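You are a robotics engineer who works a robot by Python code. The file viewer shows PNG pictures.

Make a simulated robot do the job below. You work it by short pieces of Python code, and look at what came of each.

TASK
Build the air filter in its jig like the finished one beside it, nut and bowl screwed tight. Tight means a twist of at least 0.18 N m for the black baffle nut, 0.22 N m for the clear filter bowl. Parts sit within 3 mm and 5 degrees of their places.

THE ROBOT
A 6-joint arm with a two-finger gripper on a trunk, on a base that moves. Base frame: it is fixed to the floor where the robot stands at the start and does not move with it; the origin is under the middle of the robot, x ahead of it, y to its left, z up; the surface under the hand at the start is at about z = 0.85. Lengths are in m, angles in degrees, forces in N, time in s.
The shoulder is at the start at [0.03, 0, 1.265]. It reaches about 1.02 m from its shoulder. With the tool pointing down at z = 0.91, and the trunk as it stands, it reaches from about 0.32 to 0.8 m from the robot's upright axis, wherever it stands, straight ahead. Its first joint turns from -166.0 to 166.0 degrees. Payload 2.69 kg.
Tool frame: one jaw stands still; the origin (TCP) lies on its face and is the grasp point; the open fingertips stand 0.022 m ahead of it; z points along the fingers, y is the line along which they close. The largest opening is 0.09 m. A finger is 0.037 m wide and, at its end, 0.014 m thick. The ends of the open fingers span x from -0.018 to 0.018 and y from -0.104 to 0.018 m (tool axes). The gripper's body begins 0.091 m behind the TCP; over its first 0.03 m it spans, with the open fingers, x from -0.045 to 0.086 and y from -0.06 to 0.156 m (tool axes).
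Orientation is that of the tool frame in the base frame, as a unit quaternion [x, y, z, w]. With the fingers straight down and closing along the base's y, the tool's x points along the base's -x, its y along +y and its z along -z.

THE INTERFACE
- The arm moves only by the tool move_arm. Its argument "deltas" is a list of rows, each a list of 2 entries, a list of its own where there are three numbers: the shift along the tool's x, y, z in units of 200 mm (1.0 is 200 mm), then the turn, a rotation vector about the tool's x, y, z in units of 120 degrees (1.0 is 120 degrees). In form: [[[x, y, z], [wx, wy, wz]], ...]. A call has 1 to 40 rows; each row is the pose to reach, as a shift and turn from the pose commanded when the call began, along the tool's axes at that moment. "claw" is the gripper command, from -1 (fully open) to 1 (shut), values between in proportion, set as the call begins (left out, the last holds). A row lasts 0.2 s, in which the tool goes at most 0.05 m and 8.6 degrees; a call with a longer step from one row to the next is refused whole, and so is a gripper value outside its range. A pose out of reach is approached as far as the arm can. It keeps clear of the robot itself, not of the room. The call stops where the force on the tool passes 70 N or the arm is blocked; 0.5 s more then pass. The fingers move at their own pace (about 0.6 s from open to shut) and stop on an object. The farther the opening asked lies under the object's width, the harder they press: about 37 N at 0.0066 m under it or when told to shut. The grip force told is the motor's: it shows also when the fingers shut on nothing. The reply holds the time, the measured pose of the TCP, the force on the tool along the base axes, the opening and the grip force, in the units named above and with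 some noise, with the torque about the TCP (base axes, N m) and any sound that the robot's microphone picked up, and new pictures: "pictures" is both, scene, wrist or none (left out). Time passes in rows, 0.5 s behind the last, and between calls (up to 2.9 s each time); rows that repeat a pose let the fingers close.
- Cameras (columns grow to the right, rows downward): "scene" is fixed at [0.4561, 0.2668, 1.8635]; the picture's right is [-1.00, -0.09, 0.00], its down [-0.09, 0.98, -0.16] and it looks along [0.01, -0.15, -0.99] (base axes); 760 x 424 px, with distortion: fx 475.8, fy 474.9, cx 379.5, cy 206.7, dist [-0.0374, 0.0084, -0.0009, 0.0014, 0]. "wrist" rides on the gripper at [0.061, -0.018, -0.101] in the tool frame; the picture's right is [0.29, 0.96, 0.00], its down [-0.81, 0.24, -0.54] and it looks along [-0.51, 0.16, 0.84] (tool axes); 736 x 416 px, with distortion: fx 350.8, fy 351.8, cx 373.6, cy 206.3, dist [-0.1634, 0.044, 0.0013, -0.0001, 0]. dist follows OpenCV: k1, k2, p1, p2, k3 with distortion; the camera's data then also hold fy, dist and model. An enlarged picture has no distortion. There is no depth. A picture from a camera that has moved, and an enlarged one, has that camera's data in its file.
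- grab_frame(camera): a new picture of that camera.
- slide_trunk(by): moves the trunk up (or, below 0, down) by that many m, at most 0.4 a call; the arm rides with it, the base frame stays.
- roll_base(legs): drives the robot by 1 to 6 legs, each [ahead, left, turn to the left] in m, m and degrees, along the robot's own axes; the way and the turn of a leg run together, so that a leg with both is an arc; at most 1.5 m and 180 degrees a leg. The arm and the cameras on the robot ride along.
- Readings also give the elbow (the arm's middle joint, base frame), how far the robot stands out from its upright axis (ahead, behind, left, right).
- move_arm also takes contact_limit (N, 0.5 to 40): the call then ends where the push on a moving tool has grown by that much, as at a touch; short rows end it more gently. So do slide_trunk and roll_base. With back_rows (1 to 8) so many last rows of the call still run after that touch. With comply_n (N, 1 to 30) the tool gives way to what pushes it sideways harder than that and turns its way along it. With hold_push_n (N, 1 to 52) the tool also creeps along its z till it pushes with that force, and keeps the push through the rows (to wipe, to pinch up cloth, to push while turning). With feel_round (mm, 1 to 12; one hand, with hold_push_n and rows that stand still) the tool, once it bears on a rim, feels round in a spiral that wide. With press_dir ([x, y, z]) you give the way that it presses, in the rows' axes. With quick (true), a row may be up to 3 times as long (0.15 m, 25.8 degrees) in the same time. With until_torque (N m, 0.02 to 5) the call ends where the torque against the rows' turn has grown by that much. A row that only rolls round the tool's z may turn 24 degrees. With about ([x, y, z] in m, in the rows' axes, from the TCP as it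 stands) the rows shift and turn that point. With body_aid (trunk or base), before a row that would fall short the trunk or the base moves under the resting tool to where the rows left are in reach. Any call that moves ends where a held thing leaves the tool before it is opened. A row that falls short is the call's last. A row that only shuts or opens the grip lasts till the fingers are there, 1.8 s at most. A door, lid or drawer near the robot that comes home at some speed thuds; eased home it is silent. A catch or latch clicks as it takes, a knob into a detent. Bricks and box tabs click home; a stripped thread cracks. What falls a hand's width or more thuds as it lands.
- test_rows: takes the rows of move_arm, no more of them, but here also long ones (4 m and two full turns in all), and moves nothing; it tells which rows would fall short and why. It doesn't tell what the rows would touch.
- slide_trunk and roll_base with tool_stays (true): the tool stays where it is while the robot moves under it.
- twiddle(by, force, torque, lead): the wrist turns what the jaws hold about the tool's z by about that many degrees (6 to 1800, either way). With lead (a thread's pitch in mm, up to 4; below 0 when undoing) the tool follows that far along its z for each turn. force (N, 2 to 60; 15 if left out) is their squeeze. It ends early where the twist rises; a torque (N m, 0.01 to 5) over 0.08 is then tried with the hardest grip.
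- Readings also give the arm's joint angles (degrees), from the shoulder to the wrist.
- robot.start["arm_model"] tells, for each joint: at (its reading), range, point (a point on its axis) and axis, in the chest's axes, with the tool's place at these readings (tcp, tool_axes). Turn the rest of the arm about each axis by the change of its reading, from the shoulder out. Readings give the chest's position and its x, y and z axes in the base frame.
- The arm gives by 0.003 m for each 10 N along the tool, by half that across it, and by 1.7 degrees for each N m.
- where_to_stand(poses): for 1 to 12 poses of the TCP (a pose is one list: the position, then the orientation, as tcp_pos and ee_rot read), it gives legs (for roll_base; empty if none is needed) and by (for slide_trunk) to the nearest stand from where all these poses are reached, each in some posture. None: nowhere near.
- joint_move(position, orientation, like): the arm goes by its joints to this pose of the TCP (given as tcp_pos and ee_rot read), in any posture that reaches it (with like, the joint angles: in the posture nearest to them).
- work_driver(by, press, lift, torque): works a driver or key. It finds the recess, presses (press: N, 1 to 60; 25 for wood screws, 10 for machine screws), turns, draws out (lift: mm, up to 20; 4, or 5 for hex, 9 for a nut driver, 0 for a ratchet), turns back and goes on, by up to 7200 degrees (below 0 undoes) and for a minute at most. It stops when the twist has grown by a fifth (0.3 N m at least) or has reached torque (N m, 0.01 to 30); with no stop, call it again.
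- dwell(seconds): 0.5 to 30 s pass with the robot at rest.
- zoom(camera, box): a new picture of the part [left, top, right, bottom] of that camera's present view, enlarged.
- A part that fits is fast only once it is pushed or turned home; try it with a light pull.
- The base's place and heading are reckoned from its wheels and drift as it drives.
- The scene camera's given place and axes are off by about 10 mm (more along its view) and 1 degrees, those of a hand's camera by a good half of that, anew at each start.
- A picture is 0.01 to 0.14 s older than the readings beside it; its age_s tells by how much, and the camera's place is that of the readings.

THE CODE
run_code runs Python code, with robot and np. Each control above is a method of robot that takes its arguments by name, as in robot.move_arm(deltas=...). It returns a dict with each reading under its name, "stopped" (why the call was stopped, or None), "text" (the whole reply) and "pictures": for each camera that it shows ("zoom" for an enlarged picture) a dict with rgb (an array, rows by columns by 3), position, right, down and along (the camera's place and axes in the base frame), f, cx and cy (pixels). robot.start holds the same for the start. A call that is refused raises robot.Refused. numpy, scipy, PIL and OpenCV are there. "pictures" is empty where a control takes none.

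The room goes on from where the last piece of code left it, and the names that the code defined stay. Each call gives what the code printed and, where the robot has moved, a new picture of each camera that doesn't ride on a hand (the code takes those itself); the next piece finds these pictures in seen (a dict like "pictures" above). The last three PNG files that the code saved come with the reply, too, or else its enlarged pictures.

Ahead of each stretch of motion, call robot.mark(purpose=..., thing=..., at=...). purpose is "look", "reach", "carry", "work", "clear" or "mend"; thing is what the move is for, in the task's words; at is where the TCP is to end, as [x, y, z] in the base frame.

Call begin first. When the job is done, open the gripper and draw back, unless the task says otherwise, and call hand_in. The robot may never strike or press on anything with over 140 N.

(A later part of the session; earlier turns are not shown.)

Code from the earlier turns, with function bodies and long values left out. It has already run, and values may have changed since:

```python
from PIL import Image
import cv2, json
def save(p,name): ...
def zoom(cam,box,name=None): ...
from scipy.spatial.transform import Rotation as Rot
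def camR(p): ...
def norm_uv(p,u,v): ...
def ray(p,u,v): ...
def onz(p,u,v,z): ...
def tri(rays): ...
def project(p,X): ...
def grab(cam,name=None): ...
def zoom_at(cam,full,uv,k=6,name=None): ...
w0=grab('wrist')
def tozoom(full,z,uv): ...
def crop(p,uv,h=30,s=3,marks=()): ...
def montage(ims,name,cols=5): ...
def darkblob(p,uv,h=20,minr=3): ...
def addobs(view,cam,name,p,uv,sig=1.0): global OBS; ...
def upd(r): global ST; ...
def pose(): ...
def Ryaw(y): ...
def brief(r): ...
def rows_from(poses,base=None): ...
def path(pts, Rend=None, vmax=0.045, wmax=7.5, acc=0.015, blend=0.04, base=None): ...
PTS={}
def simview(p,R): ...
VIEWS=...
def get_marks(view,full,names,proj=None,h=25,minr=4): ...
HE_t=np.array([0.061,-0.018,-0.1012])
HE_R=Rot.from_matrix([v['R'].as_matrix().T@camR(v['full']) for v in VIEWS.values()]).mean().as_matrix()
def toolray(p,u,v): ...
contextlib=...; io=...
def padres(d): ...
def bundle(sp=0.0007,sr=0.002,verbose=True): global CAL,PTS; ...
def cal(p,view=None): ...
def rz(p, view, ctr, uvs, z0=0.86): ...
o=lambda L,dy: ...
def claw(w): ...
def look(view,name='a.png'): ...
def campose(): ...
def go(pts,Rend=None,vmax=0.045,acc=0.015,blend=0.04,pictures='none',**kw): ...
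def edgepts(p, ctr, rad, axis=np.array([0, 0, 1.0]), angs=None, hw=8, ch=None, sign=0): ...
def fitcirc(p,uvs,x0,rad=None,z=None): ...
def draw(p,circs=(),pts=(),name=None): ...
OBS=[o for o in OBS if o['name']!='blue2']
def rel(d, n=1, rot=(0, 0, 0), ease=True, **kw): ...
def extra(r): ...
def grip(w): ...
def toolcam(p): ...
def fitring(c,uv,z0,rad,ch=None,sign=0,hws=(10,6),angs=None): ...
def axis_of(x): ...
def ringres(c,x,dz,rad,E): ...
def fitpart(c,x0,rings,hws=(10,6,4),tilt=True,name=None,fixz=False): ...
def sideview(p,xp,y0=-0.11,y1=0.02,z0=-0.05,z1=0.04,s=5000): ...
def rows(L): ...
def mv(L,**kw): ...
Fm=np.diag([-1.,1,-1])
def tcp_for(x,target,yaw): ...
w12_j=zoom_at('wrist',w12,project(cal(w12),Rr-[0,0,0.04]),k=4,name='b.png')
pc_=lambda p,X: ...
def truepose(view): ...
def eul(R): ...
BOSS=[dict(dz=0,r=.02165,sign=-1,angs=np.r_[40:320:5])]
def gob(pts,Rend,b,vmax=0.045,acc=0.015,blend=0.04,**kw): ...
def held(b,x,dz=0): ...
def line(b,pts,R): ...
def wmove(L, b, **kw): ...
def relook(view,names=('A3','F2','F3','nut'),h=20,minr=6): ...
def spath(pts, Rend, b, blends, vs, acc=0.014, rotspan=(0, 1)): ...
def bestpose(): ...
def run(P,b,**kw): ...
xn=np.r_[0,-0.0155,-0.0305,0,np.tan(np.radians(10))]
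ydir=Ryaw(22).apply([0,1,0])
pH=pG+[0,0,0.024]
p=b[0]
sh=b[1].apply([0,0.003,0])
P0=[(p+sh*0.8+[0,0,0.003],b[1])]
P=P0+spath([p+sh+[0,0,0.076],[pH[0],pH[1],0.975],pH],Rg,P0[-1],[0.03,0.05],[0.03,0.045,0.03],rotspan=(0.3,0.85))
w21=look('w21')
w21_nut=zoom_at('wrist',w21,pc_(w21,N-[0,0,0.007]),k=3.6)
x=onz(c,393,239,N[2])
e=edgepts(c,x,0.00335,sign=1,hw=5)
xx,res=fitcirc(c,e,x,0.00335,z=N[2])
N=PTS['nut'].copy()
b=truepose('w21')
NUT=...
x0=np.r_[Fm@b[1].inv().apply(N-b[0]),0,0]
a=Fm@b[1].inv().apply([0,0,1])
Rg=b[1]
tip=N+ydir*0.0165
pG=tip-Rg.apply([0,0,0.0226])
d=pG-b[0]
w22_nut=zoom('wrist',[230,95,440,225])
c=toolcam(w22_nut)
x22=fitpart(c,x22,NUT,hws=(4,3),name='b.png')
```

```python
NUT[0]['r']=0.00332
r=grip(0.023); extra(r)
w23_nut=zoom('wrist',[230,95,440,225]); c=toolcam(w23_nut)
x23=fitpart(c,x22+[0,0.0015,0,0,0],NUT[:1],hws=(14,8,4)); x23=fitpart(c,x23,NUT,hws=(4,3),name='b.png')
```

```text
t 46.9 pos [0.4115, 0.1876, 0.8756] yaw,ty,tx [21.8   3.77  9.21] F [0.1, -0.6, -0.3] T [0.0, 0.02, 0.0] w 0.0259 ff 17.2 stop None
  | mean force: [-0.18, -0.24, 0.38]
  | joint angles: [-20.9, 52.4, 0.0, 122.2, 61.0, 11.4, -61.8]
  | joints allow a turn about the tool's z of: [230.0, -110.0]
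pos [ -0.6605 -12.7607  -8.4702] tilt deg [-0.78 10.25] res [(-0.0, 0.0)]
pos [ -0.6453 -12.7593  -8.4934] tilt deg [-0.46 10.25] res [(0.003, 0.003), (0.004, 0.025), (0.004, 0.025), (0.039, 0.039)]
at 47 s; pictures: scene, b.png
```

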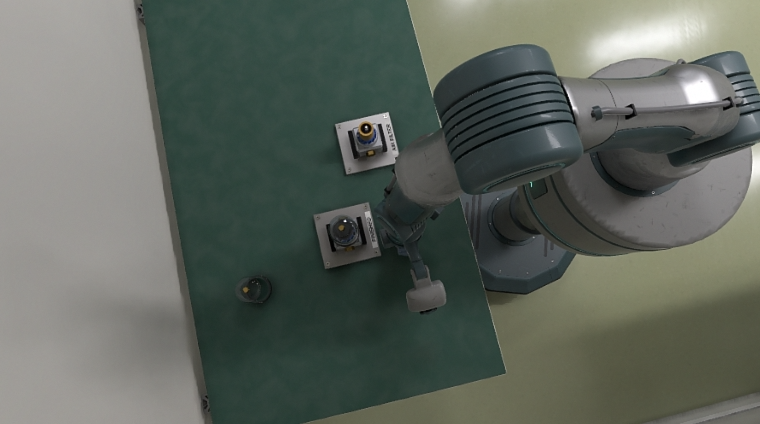

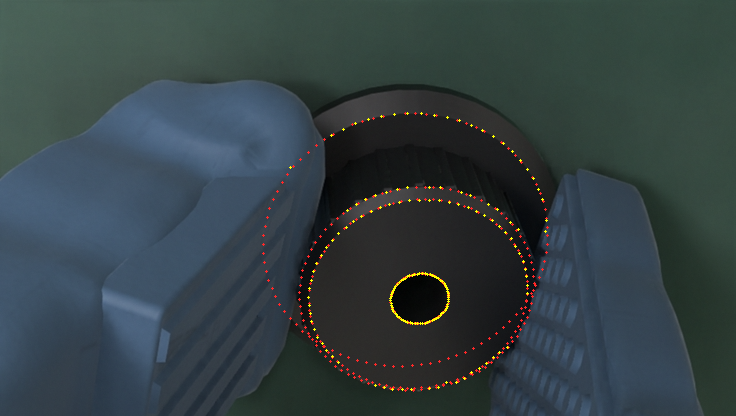

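```python
w23=grab('wrist')
def simview(p,R,base=None):
    base=base or w23
    c=dict(w0); c['position']=np.array(p)+R.apply(HE_t); M=R.as_matrix()@HE_R; c['right'],c['down'],c['along']=M.T; c=cal(c)
    im=np.array(base['rgb']).astype(np.uint8).copy()
    for k,X in PTS.items():
        q=camR(c).T@(X-c['position'])
        if q[2]<=0 or np.hypot(q[0],q[1])/q[2]>1.6: continue
        u,v=project(c,X); cv2.circle(im,(int(u),int(v)),3,(255,255,0),-1); cv2.putText(im,k,(int(u)+4,int(v)),0,0.45,(255,255,255),1)
    return im
Rr=PTS['rod']; b=bestpose()
montage([simview(*tcp_for(x23,Rr+[0,0,0.016+0.008],y)) for y in (90,110,130,150)],'a.png',2)
for y in (130,150):
    pT,RT=tcp_for(x23,Rr+[0,0,0.016+0.008],y)
    P=spath([b[0]+[0,0,0.10],pT+[0,0,0.04],pT],RT,b,[0.06,0.03],[0.03,0.035,0.014],rotspan=(0.12,0.92))
    Q=[tcp_for(x23,Rr+[0,0,0.014],y-a) for a in range(20,321,20)]
    print(y,len(P),robot.test_rows(deltas=rows_from(P+Q,b))['text'])
print(np.array([q for q,_ in P]))
```

```text
130 17 every row is in reach
150 20 every row is in reach
[[ 0.4114  0.1886  0.8815]
 [ 0.4114  0.1886  0.8951]
 [ 0.4114  0.1886  0.9164]
 [ 0.4123  0.1862  0.939 ]
 [ 0.4156  0.1781  0.96  ]
 [ 0.4214  0.1637  0.9766]
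 [ 0.429   0.1452  0.9873]
 [ 0.4376  0.124   0.9938]
 [ 0.4473  0.1001  1.0004]
 [ 0.457   0.0762  1.007 ]
 [ 0.4667  0.0523  1.0137]
 [ 0.4764  0.0284  1.0203]
 [ 0.4858  0.0054  1.0267]
 [ 0.4925 -0.0113  1.0313]
 [ 0.4967 -0.0217  1.0337]
 [ 0.5007 -0.0315  1.0327]
 [ 0.5037 -0.0389  1.0261]
 [ 0.5049 -0.0418  1.0159]
 [ 0.505  -0.0421  1.0054]
 [ 0.505  -0.0421  0.9998]]
at 47 s; pictures: scene, a.png
```

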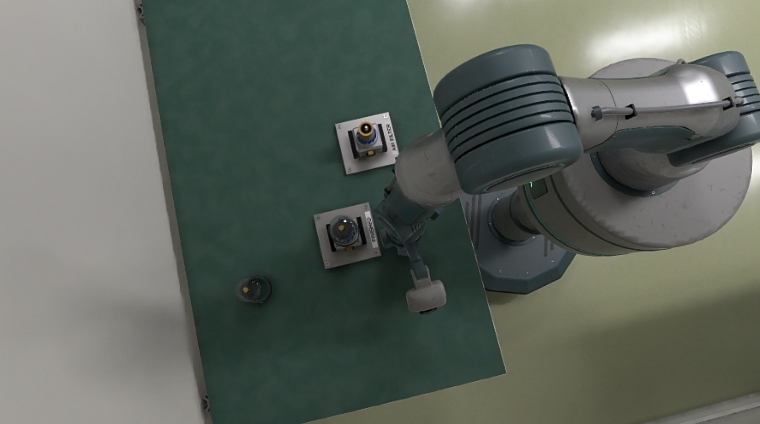

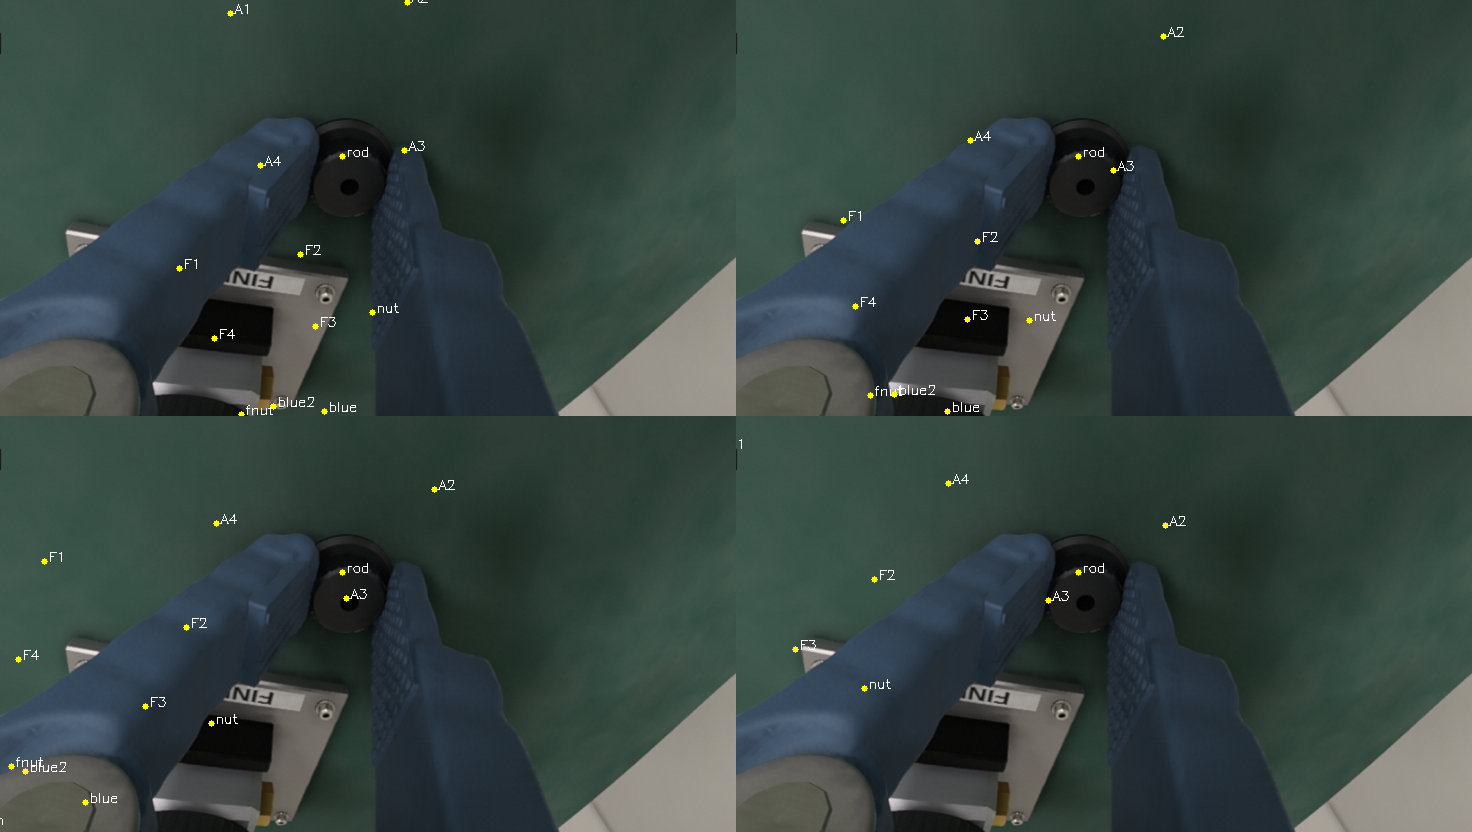

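```python
pT,RT=tcp_for(x23,Rr+[0,0,0.016+0.008],148)
robot.mark(purpose='carry',thing='black baffle nut',at=[float(t) for t in pT-[0,0,0.011]])
P=spath([b[0]+[0,0,0.10],pT+[0,0,0.04],pT],RT,b,[0.06,0.03],[0.03,0.035,0.014],rotspan=(0.12,0.92))
r=run(P,b)
w24,b=relook('w24',('A2','A4','F2','F3'),h=25,minr=5)
w24_nut=zoom('wrist',[230,95,440,225]); c=toolcam(w24_nut)
NUT[2]['angs']=np.r_[110:215:5]
x24=fitpart(c,x23,NUT[:1],hws=(14,8,4)); x24=fitpart(c,x24,NUT,hws=(4,3),name='b.png'); print(held(b,x24,-0.016))
```

```text
20 rows t 51.9 pos [0.5064, -0.0421, 0.9992] yaw,ty,tx [148.47   5.41  -8.98] F [0.4, 0.1, 0.6] T [0.03, 0.04, -0.01] w 0.0259 ff 17.6 stop None
  | joint angles: [0.6, 39.6, 0.0, 113.6, -16.5, 33.1, -134.4]
  | joints allow a turn about the tool's z of: [300.0, -30.0]
w24 tcp by camera [ 0.5051 -0.0409  0.9989] [148.54   5.44  -8.75] read-cam [ 0.0013 -0.0012  0.0003]
true [ 0.5053 -0.0415  0.9991] [148.56   5.42  -8.78] corr [ 0.0004 -0.0001 -0.0004  0.0004  0.0006 -0.0001] rod [ 0.5109 -0.0327  0.9652]
pos [ -1.1676 -12.5627  -7.8545] tilt deg [-0.52 10.33] res [(-0.0, 0.001)]
pos [ -0.8388 -12.5084  -8.4161] tilt deg [-0.62 10.  ] res [(0.005, 0.028), (-0.023, 0.051), (0.003, 0.003), (0.004, 0.035)]
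(array([ 0.5115, -0.0327,  0.9726]), array([0.0129, 0.0004, 0.9999]))
at 52 s; pictures: scene, a.png, m.png, b.png
```

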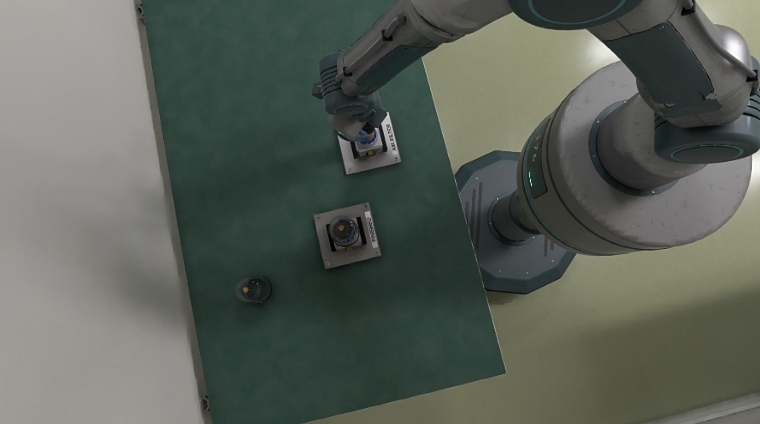

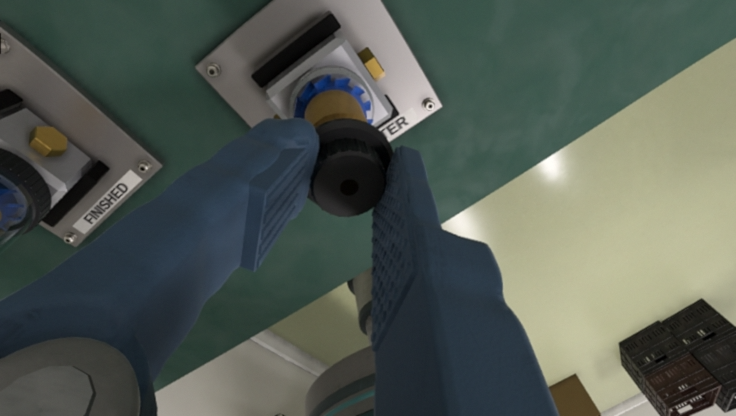

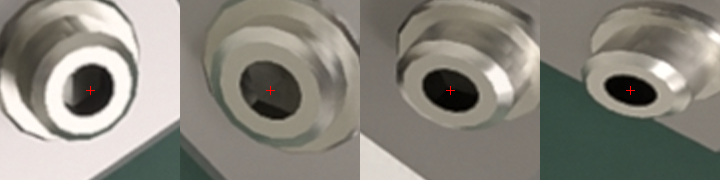

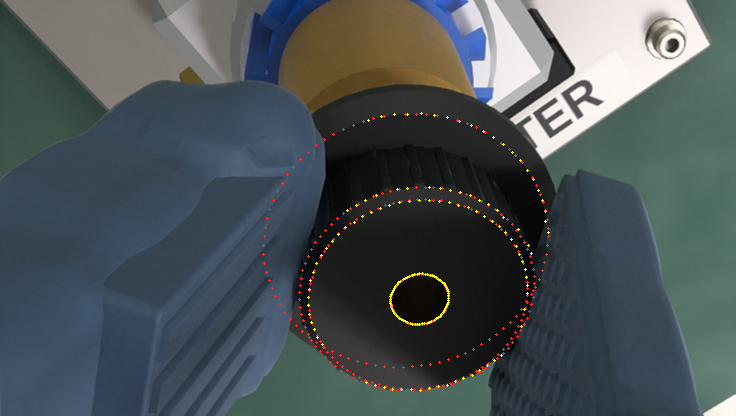

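```python
for o_ in OBS:
    if o_['view']=='w24' and o_['name']=='A2': o_['q']=o_['q']+np.array([-1.3,-0.3])*o_['sig']
bundle(); b=truepose('w24'); Rr=PTS['rod']
print('plate centre',np.mean([PTS['A%d'%i] for i in (1,2,3,4)],0))
zj=zoom('wrist',[260,50,410,135]); c=cal(zj,'w24')
ang_near=np.r_[148+180-75:148+180+76:4]
xb=fitpart(c,[Rr[0],Rr[1],0.911],[dict(dz=0,r=0.0215,angs=ang_near)],hws=(6,4),tilt=False,fixz=True,name='a.png')
xb=fitpart(c,[Rr[0],Rr[1],0.911],[dict(dz=0,r=0.0215,angs=ang_near)],hws=(6,4),tilt=False)
fitpart(cal(w12_j,'w12'),[Rr[0],Rr[1],0.911],BOSS,hws=(5,3),tilt=False)
xe=fitpart(c,[Rr[0],Rr[1],0.921],[dict(dz=0,r=0.015,angs=ang_near[3:-3],ch=[1,0,0],sign=-1)],hws=(10,4),tilt=False,fixz=True)
zn=zoom('wrist',[260,115,445,220]); x24=fitpart(toolcam(zn),x24,NUT,hws=(4,3),name='b.png'); print(held(b,x24,-0.016),Rr)
```

```text
cost 15.510787794698539 n 162 scene [ 0.0015  0.0022 -0.0141  0.0027 -0.002   0.0031] 
wrist [-0.0038 -0.0012  0.0014  0.0067  0.0021 -0.0034] [0.0003 0.0003 0.0004 0.0014 0.0014 0.0019] cam in tool [ 0.0601 -0.0217 -0.0993]
w0 [-0.     -0.0002 -0.0002  0.0006 -0.0002 -0.0005]
w1 [-0.0002  0.0006  0.0005 -0.0017 -0.0011  0.0003]
w12 [-0.0004  0.0006  0.0003 -0.0004 -0.0007 -0.0007]
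w13 [-0.0009  0.0004 -0.0008 -0.0005  0.0008  0.0006]
w14 [ 0.0006  0.0001 -0.0001  0.0001  0.      0.0005]
w15 [ 0.0001 -0.001  -0.0001  0.0015  0.0006 -0.0009]
w19 [ 0.0007 -0.0008  0.0007  0.0006 -0.     -0.0006]
w2 [ 0.0005 -0.0002 -0.0003 -0.0003  0.0003  0.0003]
w20 [ 0.0009  0.0003  0.0001 -0.      0.0004  0.0007]
w21 [-0.0007  0.0003  0.0002  0.0005 -0.0005  0.    ]
w24 [ 0.0004 -0.0001 -0.0005  0.0003  0.0008  0.0001]
A1 [ 0.5775 -0.0641  0.8624] [0.0005 0.0005 0.0007]
bdrain [0.7136 0.3091 0.9484] [0.001  0.0009 0.0009]
blue [0.4199 0.3962 0.8652] [0.0009 0.001  0.0011]
el [ 0.7393 -0.0764  0.8827] [0.001  0.0008 0.0013]
fdrain [0.536  0.1765 0.999 ] [0.0006 0.0005 0.0006]
fnut [0.5358 0.1765 0.9714] [0.0006 0.0005 0.0006]
nut [0.4159 0.1775 0.8649] [0.0005 0.0005 0.0007]
rod [ 0.5109 -0.0327  0.9651] [0.0004 0.0004 0.0007]
[]
plate centre [ 0.5109 -0.0326  0.8624]
pos [510.9207 -32.5569 911.    ] tilt deg [0. 0.] res [(-0.01, 0.024)]
pos [510.7375 -32.5932 910.2815] tilt deg [0. 0.] res [(-0.002, 0.027)]
pos [510.8591 -32.7198 911.0891] tilt deg [0. 0.] res [(0.002, 0.005)]
pos [511.8373 -32.7216 921.    ] tilt deg [0. 0.] res [(-0.003, 0.007)]
pos [ -0.8236 -12.4905  -8.4412] tilt deg [-0.5  10.05] res [(0.023, 0.023), (-0.017, 0.026), (0.002, 0.022), (0.005, 0.028)]
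(array([ 0.5115, -0.0328,  0.9727]), array([0.0108, 0.0009, 0.9999])) [ 0.5109 -0.0327  0.9651]
at 52 s; pictures: a.png, b.png
```

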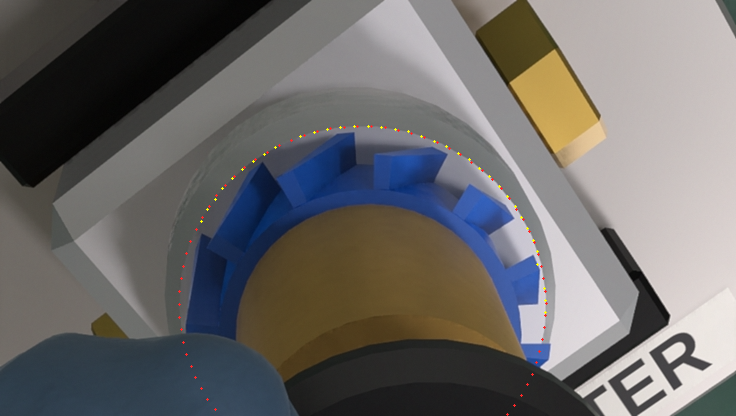

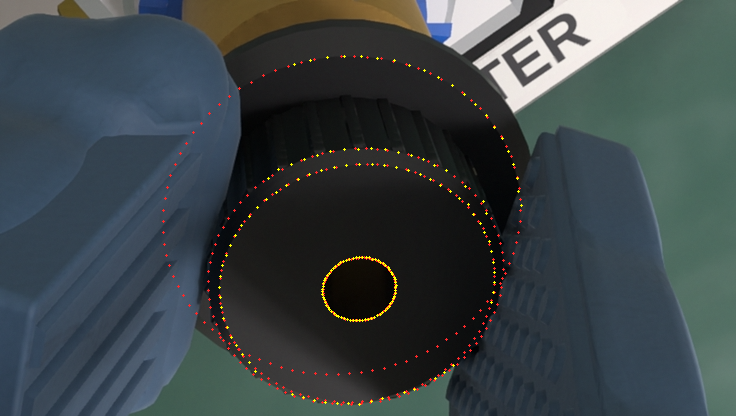

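```python
AX=np.array([0.5109,-0.0327])
pT,RT=tcp_for(x24,np.r_[AX,0.9651+0.016],148)
rw=line(b,[pT+[0,0,h] for h in (0.005,0.0025,0.0005,-0.001,-0.0025,-0.004,-0.0055,-0.007,-0.0085,-0.010)],RT)
r=upd(robot.move_arm(deltas=rw,contact_limit=4)); brief(r); extra(r)
def nutpose(x0,b,name='b.png',box=[260,115,445,220]):
    zn=zoom('wrist',box); c=toolcam(zn)
    with contextlib.redirect_stdout(io.StringIO()): x=fitpart(c,x0,NUT[:1],hws=(16,8,4),tilt=False,fixz=True)
    x=fitpart(c,x,NUT,hws=(6,4,3),name=name); h=held(b,x,-0.016); print('nut bottom',h[0],'tilt',np.degrees(h[1][:2]).round(2)); return x
w25,b=relook('w25',('A2','A4','F2','F3'),h=25,minr=5); x25=nutpose(x24,b)
```

```text
t 54.2 pos [0.5042, -0.042, 0.9861] yaw,ty,tx [148.44   4.76  -8.8 ] F [-0.1, -0.3, 0.9] T [-0.02, -0.01, 0.02] w 0.0259 ff 17.0 stop stopped in row 9: the force on the tool changed by as much as was asked; the commanded pose now lies on the row's line, as far along as the tool got
  | joint angles: [0.7, 41.0, 0.0, 114.0, -17.5, 30.7, -133.2]
  | joints allow a turn about the tool's z of: [300.0, -40.0]
  | stopped in row 9: the force on the tool changed by as much as was asked; the commanded pose now lies on the row's line, as far along as the tool got
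w25 tcp by camera [ 0.5041 -0.0419  0.9875] [148.55   4.83  -8.86] read-cam [ 0.0001 -0.0001 -0.0014]
true [ 0.5044 -0.0414  0.9862] [148.52   4.78  -8.79] corr [-0.0006 -0.0008  0.0009  0.0007 -0.0014 -0.0003] rod [ 0.5108 -0.0328  0.9654]
pos [ -0.9329 -12.6263  -8.6138] tilt deg [-0.86  9.96] res [(-0.005, 0.022), (-0.003, 0.029), (0.002, 0.022), (0.016, 0.029)]
nut bottom [ 0.5109 -0.0327  0.9595] tilt [ 0.31 -0.05]
at 54 s; pictures: scene, a.png, m.png, b.png
```

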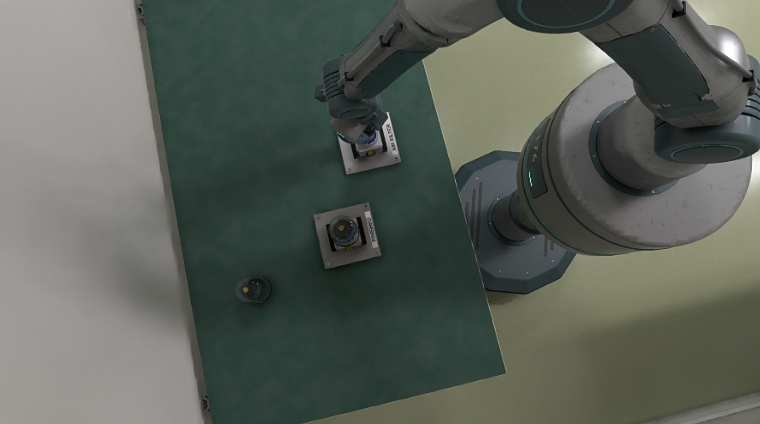

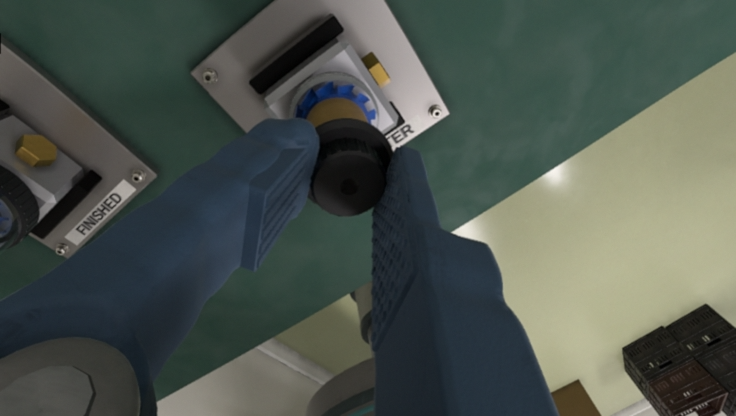

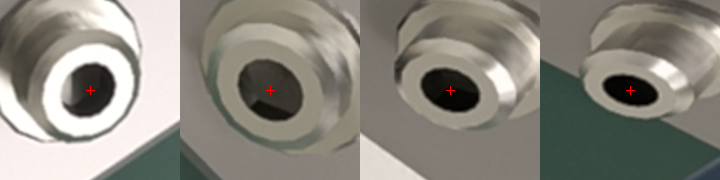

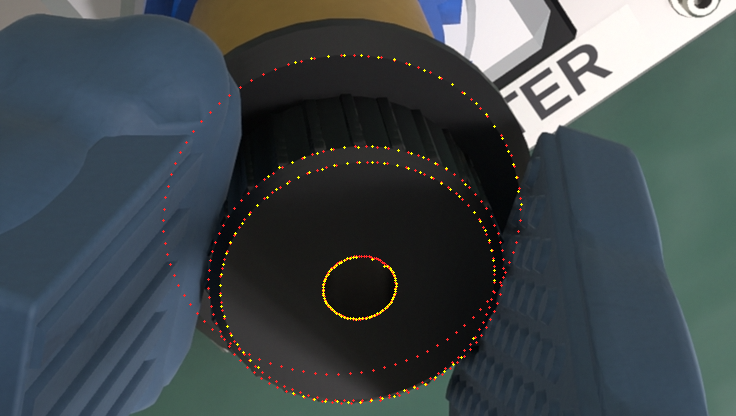

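```python
def fixA2(view):
    for o_ in OBS:
        if o_['view']==view and o_['name']=='A2': o_['q']=o_['q']+np.array([-1.3,-0.3])*o_['sig']
fixA2('w25'); bundle(verbose=False); b=truepose('w25'); print(held(b,x25,-0.016))
dn=b[1].inv().apply([0,0,-1]); ab=b[1].inv().apply(np.r_[AX,0.965]-b[0]); print(dn,ab)
pe,_=tcp_for(x25,np.r_[AX,0.975],148-200)
robot.mark(purpose='work',thing='black baffle nut',at=[float(t) for t in pe])
angs=np.r_[3,9,np.arange(17,194,8),198,200]
L=[(dn*(min(0.0008,0.0004*(i+1))+0.0012*a/360),dn*a) for i,a in enumerate(angs)]
r=mv(L,about=[float(t) for t in ab],until_torque=0.15)
w26=look('w26'); print({k:pc_(w26,PTS[k]).round() for k in PTS if k[0] in 'AF'})
```

```text
(array([ 0.5109, -0.0327,  0.9597]), array([ 0.0054, -0.0006,  1.    ]))
[-0.0098 -0.1736  0.9848] [ 0.0007 -0.0144  0.0191]
t 60.3 pos [0.52, -0.0284, 0.9855] yaw,ty,tx [-51.62  -7.57   6.42] F [0.6, -0.2, 3.4] T [-0.01, 0.0, 0.07] w 0.0259 ff 17.1 stop None
  | joint angles: [6.7, 38.8, 0.0, 119.9, 27.2, 15.9, 19.5]
  | joints allow a turn about the tool's z of: [150.0, -190.0]
w26 tcp by camera [ 0.5207 -0.0269  0.9856] [-51.56  -7.67   6.29] read-cam [-0.0007 -0.0015 -0.0001]
{'A1': array([352., 190.]), 'A4': array([443.,  74.]), 'F1': array([607.,  52.]), 'F3': array([ 732., -361.]), 'F2': array([519., -62.]), 'A3': array([299., -36.]), 'A2': array([214., 117.]), 'F4': array([740., -89.])}
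at 60 s; pictures: scene, a.png
```

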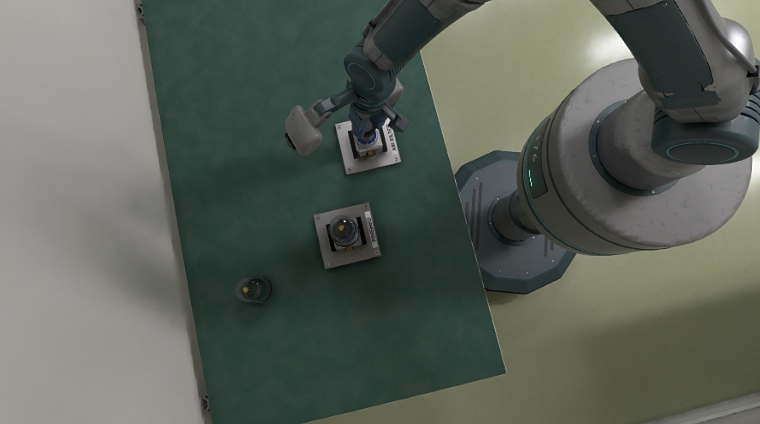

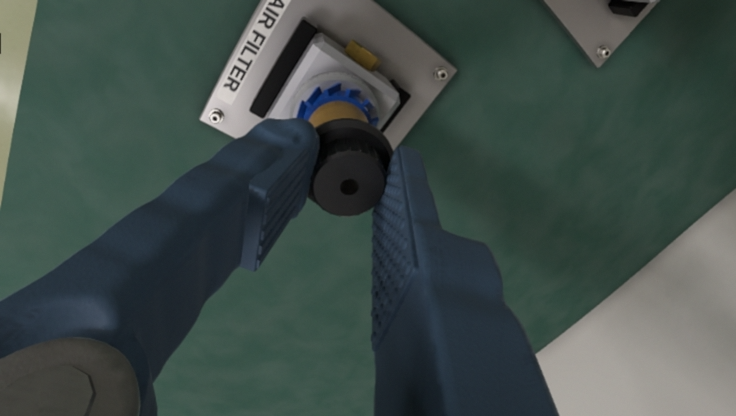

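```python
def refine_mark(z,c,k):
    # fit the socket's rim as a level circle
    cc=cal(z); x=onz(cc,*c,PTS[k][2]); rad=0.0019
    for hw in (5,3):
        e=edgepts(cc,x,rad,sign=1,hw=hw,angs=np.r_[0:360:8]); xx,res=fitcirc(cc,e,x,rad,z=x[2]); x=np.r_[xx[:2],x[2]]; rad=xx[2]
    return project(cc,x),rad,res
def relook(view,names,h=25,minr=5,new=True):
    w=look(view) if new else VIEWS[view]['full']
    with contextlib.redirect_stdout(io.StringIO()): M=get_marks(view,w,list(names),proj=pc_,h=h,minr=minr)
    ims=[]
    for k,(z,c) in M.items():
        c2,rad,res=refine_mark(z,c,k); print(k,(c2-c).round(1),round(rad*1000,2),round(res,3),end='; ')
        addobs(view,'wrist',k,z,c2,0.6); ims.append(crop(z,c2,h=45,s=2,marks=[c2]))
    montage(ims,'m.png',4)
    bundle(verbose=False); b=truepose(view); print('\ntrue',b[0],eul(b[1]),'corr',CAL['v'][view],'rod',PTS['rod']); return w,b
w26,b=relook('w26',('A2','A4','F1'),new=False); x26=nutpose(x25,b)
zoom('scene',[337,105,397,150],'c.png');
```

```text
A2 [ 0.4 -0.1] 1.69 0.001; A4 [-0. -0.] 1.69 0.001; F1 [-0.   0.1] 1.65 0.001; 
true [ 0.5201 -0.0267  0.9855] [-51.6   -7.64   6.32] corr [-0.0002 -0.0004 -0.0003  0.0009 -0.0002  0.0007] rod [ 0.5109 -0.0329  0.9653]
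pos [ -0.9133 -12.6804  -8.6674] tilt deg [-0.57  9.98] res [(0.024, 0.024), (0.002, 0.022), (-0.002, 0.022), (0.005, 0.017)]
nut bottom [ 0.5109 -0.0328  0.9588] tilt [-0.21  0.24]
at 60 s; pictures: m.png, b.png, c.png
```

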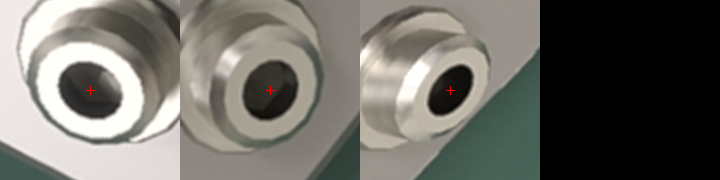

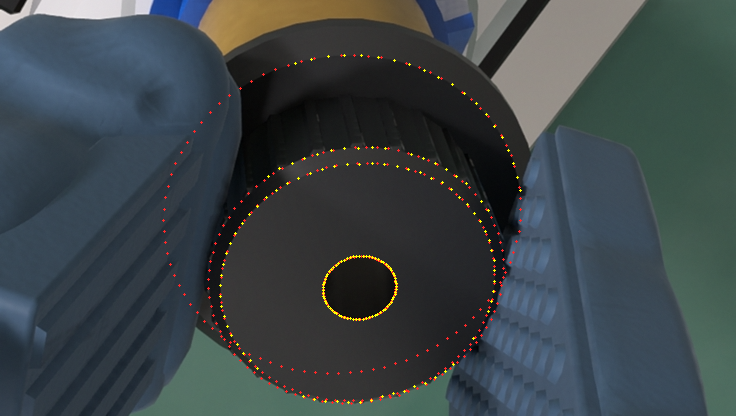

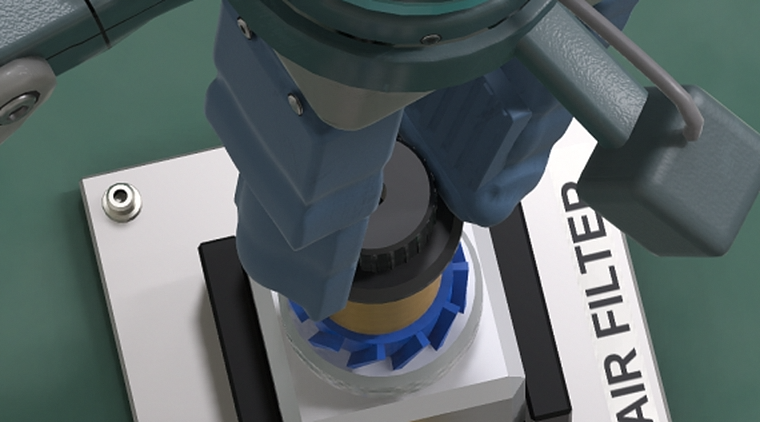

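```python
AX=PTS['rod'][:2].copy(); print(AX)
def up(yaw,g,z): 
    R=Ryaw(yaw); return np.r_[AX,z]+R.apply([0,g,0]),R
def ease(total,vmax,acc):
    for n in range(1,100):
        k=np.arange(n); w=np.minimum(acc*np.minimum(k+0.7,n-k-0.3),vmax)
        if w.sum()>=abs(total): return np.cumsum(w/w.sum())*total
bc=(b[0]-[0,0,0.001],b[1]); y0=-51.6+0.4
tip0=bc[0]+bc[1].apply([0,0,0.0226]); print('tip',np.linalg.norm(tip0[:2]-AX),tip0[2])
def tilted(yaw,tilt,g,ztip):
    R=Ryaw(yaw)*Rot.from_euler('x',-tilt,degrees=True); return np.r_[AX,ztip]+Ryaw(yaw).apply([0,g,0])-R.apply([0,0,0.0226]),R
P=[tilted(y0+1,7,0.020,0.9655),tilted(y0+6,3,0.0235,0.966),tilted(y0+13,0,0.0238,0.965)]
A=ease(160-(y0+13),22,11); f=A/A[-1]
P+=[up(y0+13+a,0.0238 if t<0.9 else 0.0215 if t<1 else 0.0200,0.9876+(0.960-0.9876)*min(1,t/0.8)) for a,t in zip(A,f)]
print(robot.test_rows(deltas=rows_from(P+[up(160-a,0.0195,0.958) for a in range(20,321,20)],bc))['text'])
robot.mark(purpose='reach',thing='black baffle nut',at=[float(t) for t in P[-1][0]])
grip(0.048)
r=run(P,bc)
w27=look('w27'); print({k:pc_(w27,PTS[k]).round() for k in PTS if k[0] in 'AF'})
```

```text
[ 0.5109 -0.0329]
tip 0.015001347336316143 0.9622345935006181
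would fall short: row 12, 13, 14, 15, 16 (row 12: joint 6 at its end (1 is at the shoulder); short by 0.002 m and 41.0 degrees; another posture of the arm reaches the last pose; with body_aid the robot looks for a place from which the rows are in reach)
t 60.8 pos [0.5203, -0.0281, 0.9852] yaw,ty,tx [-51.87  -7.74   6.46] F [3.5, 1.7, 3.1] T [0.03, -0.04, -0.01] w 0.0481 ff 0.0 stop None
Traceback (most recent call last):
  File "code55", line 19, in <module>
    r=run(P,bc)
  File "code43", line 25, in run
    r=upd(robot.move_arm(deltas=rows_from(P,b),**kw)); print(len(P),'rows',end=' '); brief(r); extra(r); return r
          ~~~~~~~~~~~~~~^^^^^^^^^^^^^^^^^^^^^^^^^^^^
Refused: row 5 steps farther than a row can; nothing moved
at 61 s; pictures: scene
```

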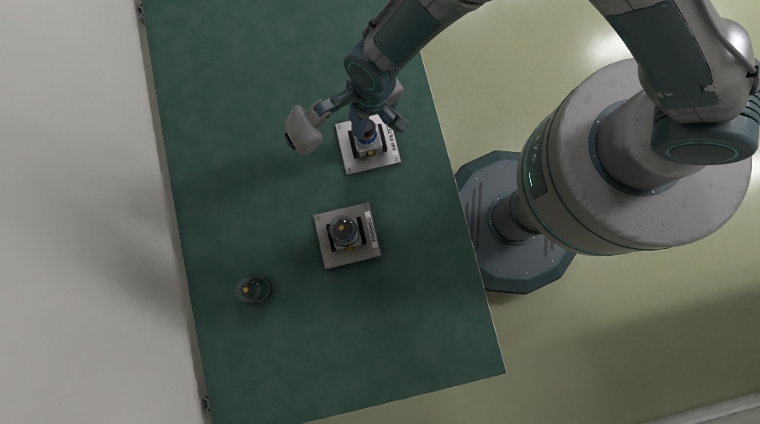

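```python
P=[tilted(y0+1,7,0.020,0.9655),tilted(y0+6,3,0.0235,0.9655),tilted(y0+13,0,0.0238,0.959),up(y0+21,0.0238,0.971),up(y0+29,0.0238,0.963),up(y0+37,0.0238,0.960)]
r=run(P,bc)
YAW=y0+37
A=ease(160-YAW,22,11)
L=[((0,0,0),(0,0,-a)) for a in A]
print(robot.test_rows(deltas=rows(L))['text'])
if r['stopped'] is None and np.linalg.norm(r['force'])<2.5:
    r=mv(L,about=[0,-0.0238,0]); YAW=160
w27=look('w27'); print({k:pc_(w27,PTS[k]).round() for k in PTS if k[0] in 'AF'})
```

```text
6 rows t 62.5 pos [0.5139, -0.0098, 0.9605] yaw,ty,tx [-14.36  -0.36   0.07] F [0.0, -0.3, -0.1] T [-0.01, -0.01, 0.01] w 0.0481 ff 0.0 stop None
  | joint angles: [1.3, 43.0, 0.0, 115.4, 0.4, 21.1, 12.6]
  | joints allow a turn about the tool's z of: [160.0, -180.0]
every row is in reach
Traceback (most recent call last):
  File "code56", line 9, in <module>
    r=mv(L,about=[0,-0.0238,0]); YAW=160
  File "code30", line 4, in mv
    r=upd(robot.move_arm(deltas=rows(L),**kw)); brief(r); extra(r); return r
          ~~~~~~~~~~~~~~^^^^^^^^^^^^^^^^^^^^^
Refused: row 2 steps farther than a row can; nothing moved
at 63 s; pictures: scene
```

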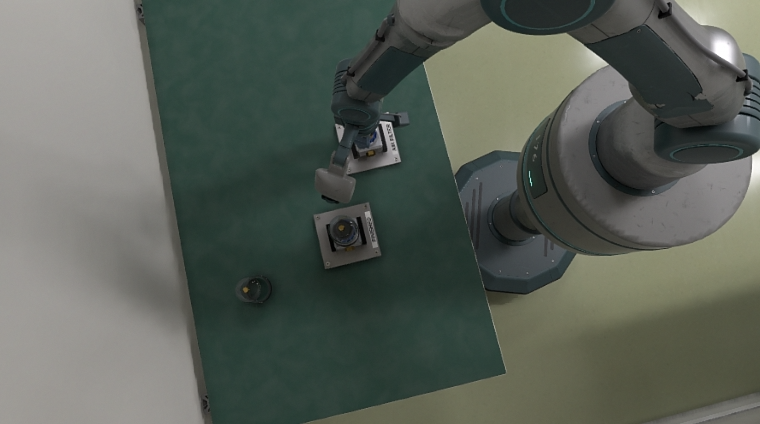

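```python
w27=look('w27'); print({k:pc_(w27,PTS[k]).round() for k in PTS if k[0] in 'AF'})
NUT[2]['angs']=np.r_[110:250:5]
NB=[225,135,430,270]
x27=nutpose(np.r_[0,-0.0238,0.0148,0,0],bestpose(),box=NB)
```

```text
w27 tcp by camera [ 0.5155 -0.011   0.961 ] [-14.24  -0.43   0.02] read-cam [-0.0016  0.0012 -0.0005]
{'A1': array([295., 205.]), 'A4': array([446., 167.]), 'F1': array([577., 244.]), 'F3': array([739.,  74.]), 'F2': array([581., 111.]), 'A3': array([406., -15.]), 'A2': array([223.,  46.]), 'F4': array([700., 213.])}
pos [  1.0002 -23.2883  14.2463] tilt deg [0.13 0.14] res [(0.025, 0.025), (-0.004, 0.024), (0.001, 0.024), (0.028, 0.028)]
nut bottom [ 0.5099 -0.0333  0.9589] tilt [-0.23  0.06]
at 63 s; pictures: a.png, b.png
```

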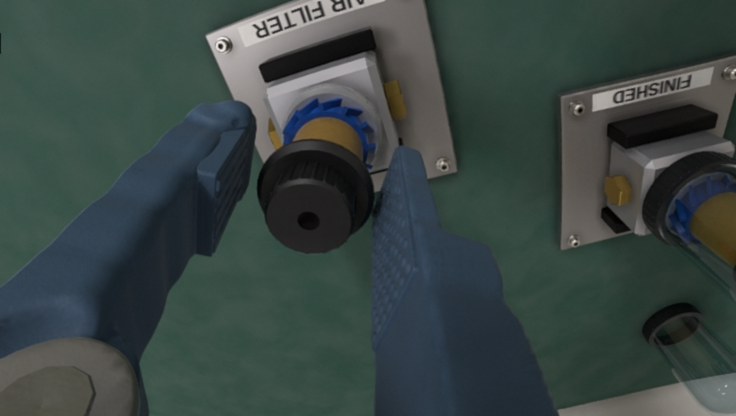

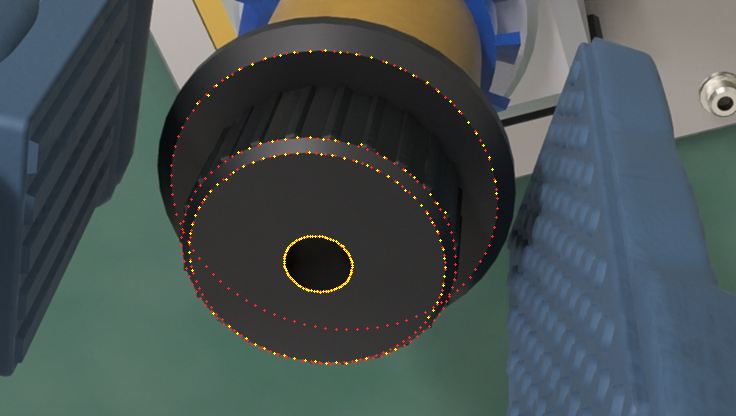

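```python
w27,b=relook('w27',('A2','A4','F1','F2'),new=False); print(held(b,x27,-0.016))
def swing(x,ang,g_open,g_end,dz=0.0,vmax=17,acc=7,dzc=-0.015,**kw):
    # turn the open hand back (ang<0) round the part whose pose in the tool is x
    c=Fm@(x[:3]+axis_of(x)*dzc); c[2]=0; A=ease(ang,vmax,acc); L=[]; n=len(A)
    if -c[1]<g_open-0.0015: L.append((c+[0,g_open-0.0008,0],(0,0,0)))
    for i,a in enumerate(A):
        g=g_open if i<n-2 else (g_open*0.6+g_end*0.4 if i==n-2 else g_end)
        L.append((c+Rot.from_euler('z',a,degrees=True).apply([0,g,0])+[0,0,dz*(i+1)/n],(0,0,a)))
    return mv(L,quick=True,**kw)
r=swing(x27,-(158-YAW),0.0238,0.0202)
w28=look('w28'); print({k:pc_(w28,PTS[k]).round() for k in PTS if k[0] in 'AF'})
x28=nutpose(np.r_[0,-0.0202,0.0143,0,0],bestpose(),box=NB)
```

```text
A2 [1.  0.3] 1.69 0.002; A4 [ 0.1 -0. ] 1.69 0.0; F1 [0. 0.] 1.65 0.0; F2 [-0.1 -0. ] 1.68 0.001; 
true [ 0.5156 -0.0101  0.9606] [-14.26  -0.4    0.07] corr [ 0.0008 -0.      0.0004  0.0004  0.0006  0.0009] rod [ 0.5108 -0.0329  0.9654]
(array([ 0.5108, -0.0329,  0.9588]), array([-0.0042,  0.0005,  1.    ]))
t 65.5 pos [0.5025, -0.0518, 0.9608] yaw,ty,tx [158.21  -0.22   0.54] F [-0.8, -0.3, -0.3] T [-0.02, -0.01, 0.01] w 0.0481 ff 0.0 stop None
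  | joint angles: [6.5, 42.5, 0.0, 117.0, 1.1, 20.2, -165.7]
  | joints allow a turn about the tool's z of: [330.0, 0.0]
w28 tcp by camera [ 0.503  -0.0518  0.961 ] [158.19  -0.15   0.41] read-cam [-0.0005  0.     -0.0002]
{'A1': array([394., -23.]), 'A4': array([224.,  63.]), 'F1': array([ -1., -19.]), 'F3': array([ 43., 202.]), 'F2': array([132., 149.]), 'A3': array([312., 211.]), 'A2': array([459., 156.]), 'F4': array([-133.,   58.])}
pos [ -0.048  -20.3558  14.1409] tilt deg [-0.14 -0.48] res [(0.004, 0.004), (0.004, 0.023), (0.002, 0.023), (0.007, 0.028)]
nut bottom [ 0.5103 -0.033   0.9592] tilt [ 0.12 -0.09]
at 66 s; pictures: scene, m.png, a.png, b.png
```

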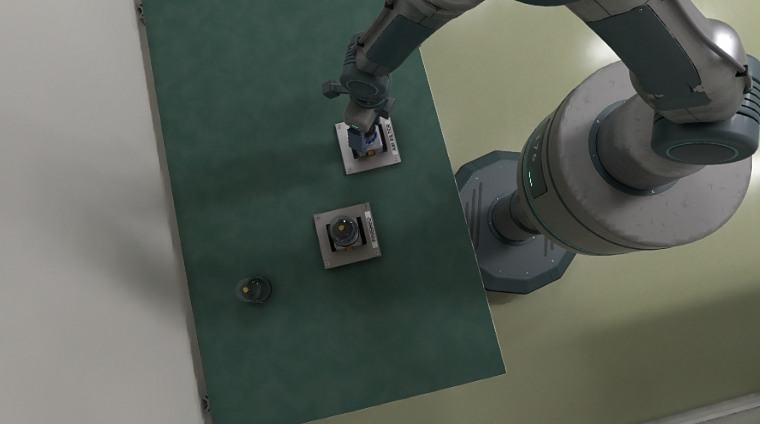

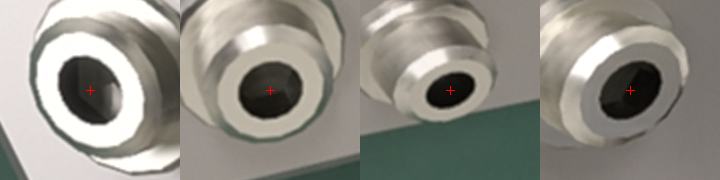

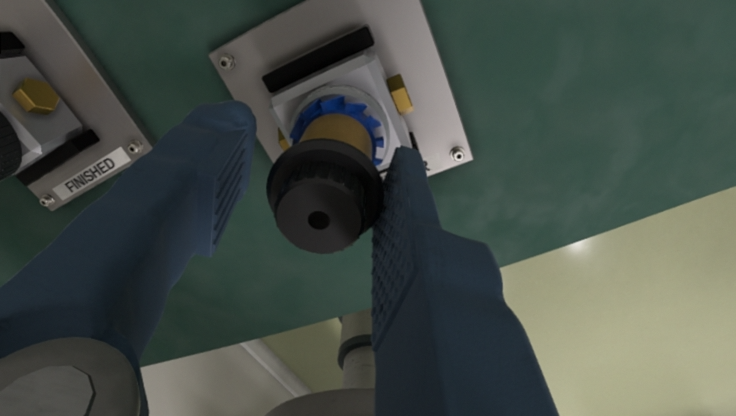

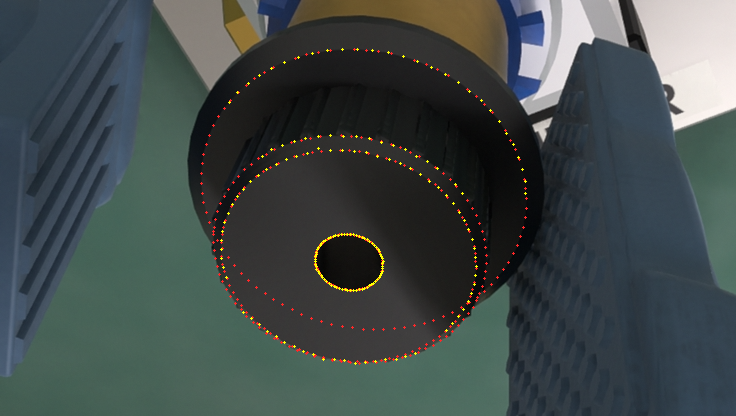

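```python
def axtorque(r,c,mean=False):
    R=Rot.from_quat(r['ee_rot']); F=np.array(r.get('mean force',r['force']) if mean else r['force']); T=np.array(r['ft_torque'])
    return round(float((T-np.cross(R.apply(c),F))[2]),3)
def take(x,rad,w,dzc=-0.015):
    c=Fm@(x[:3]+axis_of(x)*dzc); d=(c[0],c[1]+rad,0)
    return mv([(d,(0,0,0))],claw=claw(w))
def stroke(ang,rad,lead,tq,vmax=8.5,acc=5,push=0.0,c=None):
    A=ease(ang,vmax,acc); c=c if c is not None else [0,-rad,0]
    r=mv([((0,0,push*min(1,(i+1)/3)+lead*a/360),(0,0,a)) for i,a in enumerate(A)],about=[float(t) for t in c],until_torque=tq)
    print('torque about axis',axtorque(r,c)); return r
robot.mark(purpose='work',thing='black baffle nut',at=[float(t) for t in up(-160,0.0195,0.959)[0]])
r=take(x28,0.0194,0.036)
if r['finger_force']>5 and r['grip_width']>0.035:
    x29=nutpose(x28+[0,0.0009,0,0,0],bestpose(),box=NB)
    r=stroke(320,0.0194,0.0012,0.14)
    w30=look('w30'); print({k:pc_(w30,PTS[k]).round() for k in PTS if k[0] in 'AF'})
    x30=nutpose(x29,bestpose(),box=NB)
```

```text
t 66.1 pos [0.5047, -0.051, 0.9598] yaw,ty,tx [158.1   -0.22   0.54] F [0.5, -0.1, -0.8] T [0.01, 0.01, -0.04] w 0.036 ff 0.0 stop None
  | joint angles: [6.4, 42.6, 0.0, 116.7, 1.1, 20.4, -165.5]
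  | joints allow a turn about the tool's z of: [330.0, 0.0]
at 66 s; pictures: scene
```

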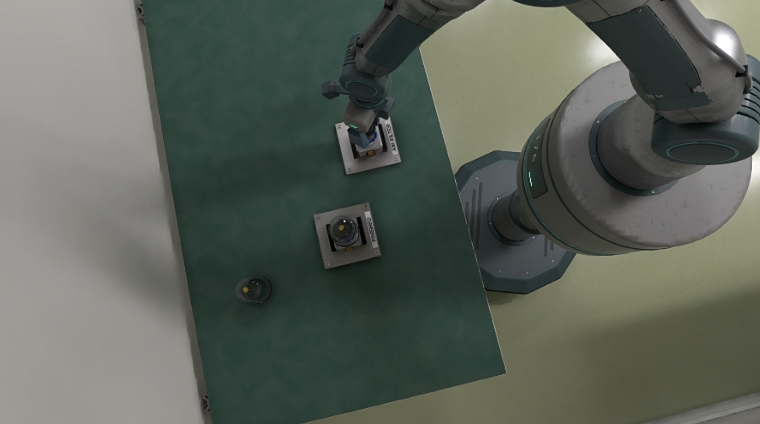

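```python
x29=nutpose(x28+[0,0.0009,0,0,0],bestpose(),box=NB)
z=zoom('wrist',[190,100,450,280]); Image.fromarray(np.clip(np.array(z['rgb'])*2.5,0,255).astype(np.uint8)).save('a.png')
zoom('scene',[337,112,397,152],'c.png');
```

```text
pos [  0.6147 -19.3008  14.5115] tilt deg [-0.1  -0.52] res [(0.002, 0.002), (0.002, 0.023), (-0.004, 0.022), (0.005, 0.014)]
nut bottom [ 0.5112 -0.0326  0.9585] tilt [ 0.17 -0.05]
at 66 s; pictures: b.png, a.png, c.png
```

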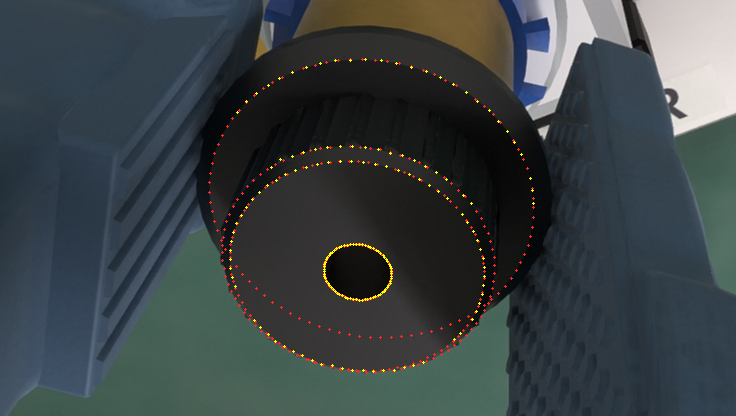

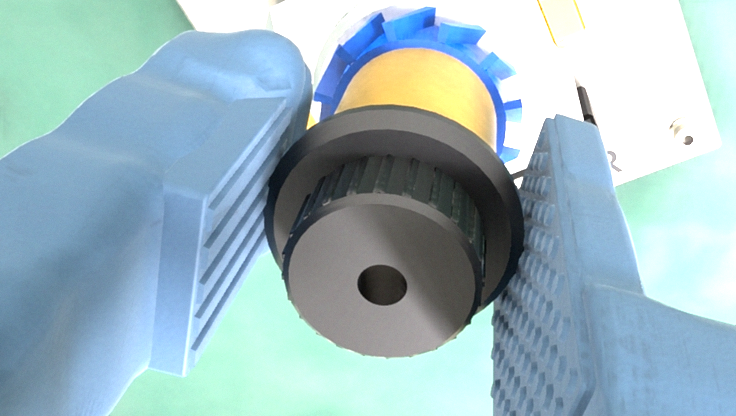

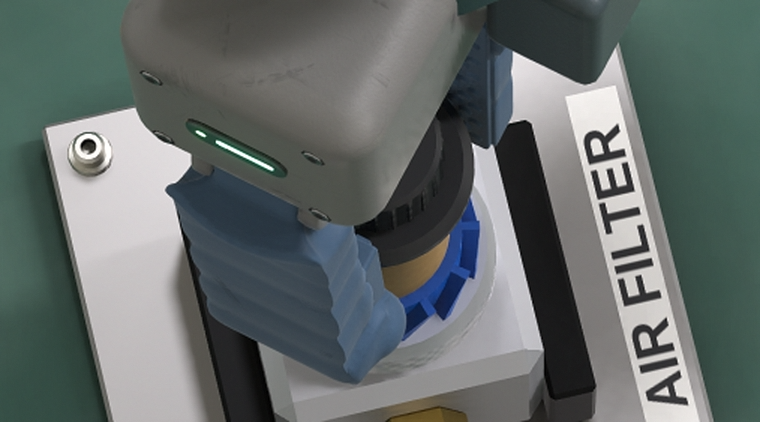

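```python
r=grip(0.033)
if r['finger_force']>5 and r['grip_width']>0.0325:
    x29=nutpose(x29,bestpose(),box=NB)
    c=Fm@(x29[:3]-axis_of(x29)*0.015); print(c)
    if abs(c[1]+0.0194)<0.0008 and np.linalg.norm(r['force'])<6:
        r=stroke(320,0.0194,0.0012,0.14,c=[c[0],c[1],0])
        w30=look('w30'); print({k:pc_(w30,PTS[k]).round() for k in PTS if k[0] in 'AF'})
        x30=nutpose(x29,bestpose(),box=NB)
```

```text
t 66.8 pos [0.5046, -0.0506, 0.9596] yaw,ty,tx [158.1   -0.11   0.56] F [0.1, 1.2, 0.7] T [0.04, -0.02, 0.0] w 0.0352 ff 10.5 stop None
pos [  0.4606 -18.9152  14.7926] tilt deg [ 0.03 -0.38] res [(0.003, 0.003), (0.001, 0.025), (-0.003, 0.014), (0.004, 0.021)]
nut bottom [ 0.5111 -0.033   0.9584] tilt [ 0.09 -0.12]
[-0.0005 -0.0188  0.0002]
t 75.9 pos [0.5168, -0.0507, 0.9587] yaw,ty,tx [-162.28   -0.29    0.39] F [2.0, 1.4, 1.5] T [0.04, -0.01, -0.02] w 0.0352 ff 10.8 stop None
  | joint angles: [6.2, 43.5, 0.0, 114.5, 1.2, 21.6, 154.9]
  | joints allow a turn about the tool's z of: [10.0, -320.0]
torque about axis 0.024
w30 tcp by camera [ 0.5162 -0.0492  0.9582] [-162.38   -0.05    0.36] read-cam [ 0.0006 -0.0015  0.0005]
{'A1': array([469.,  48.]), 'A4': array([279.,  -9.]), 'F1': array([ -63., -619.]), 'F3': array([-186., -127.]), 'F2': array([114., -15.]), 'A3': array([252., 173.]), 'A2': array([406., 211.]), 'F4': array([-3532., -4113.])}
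pos [  0.3504 -18.8974  14.7798] tilt deg [-0.44 -0.42] res [(-0.0, 0.001), (0.001, 0.025), (-0.0, 0.025), (0.027, 0.027)]
nut bottom [ 0.5104 -0.0322  0.9573] tilt [0.12 0.16]
at 76 s; pictures: scene, a.png, b.png
```

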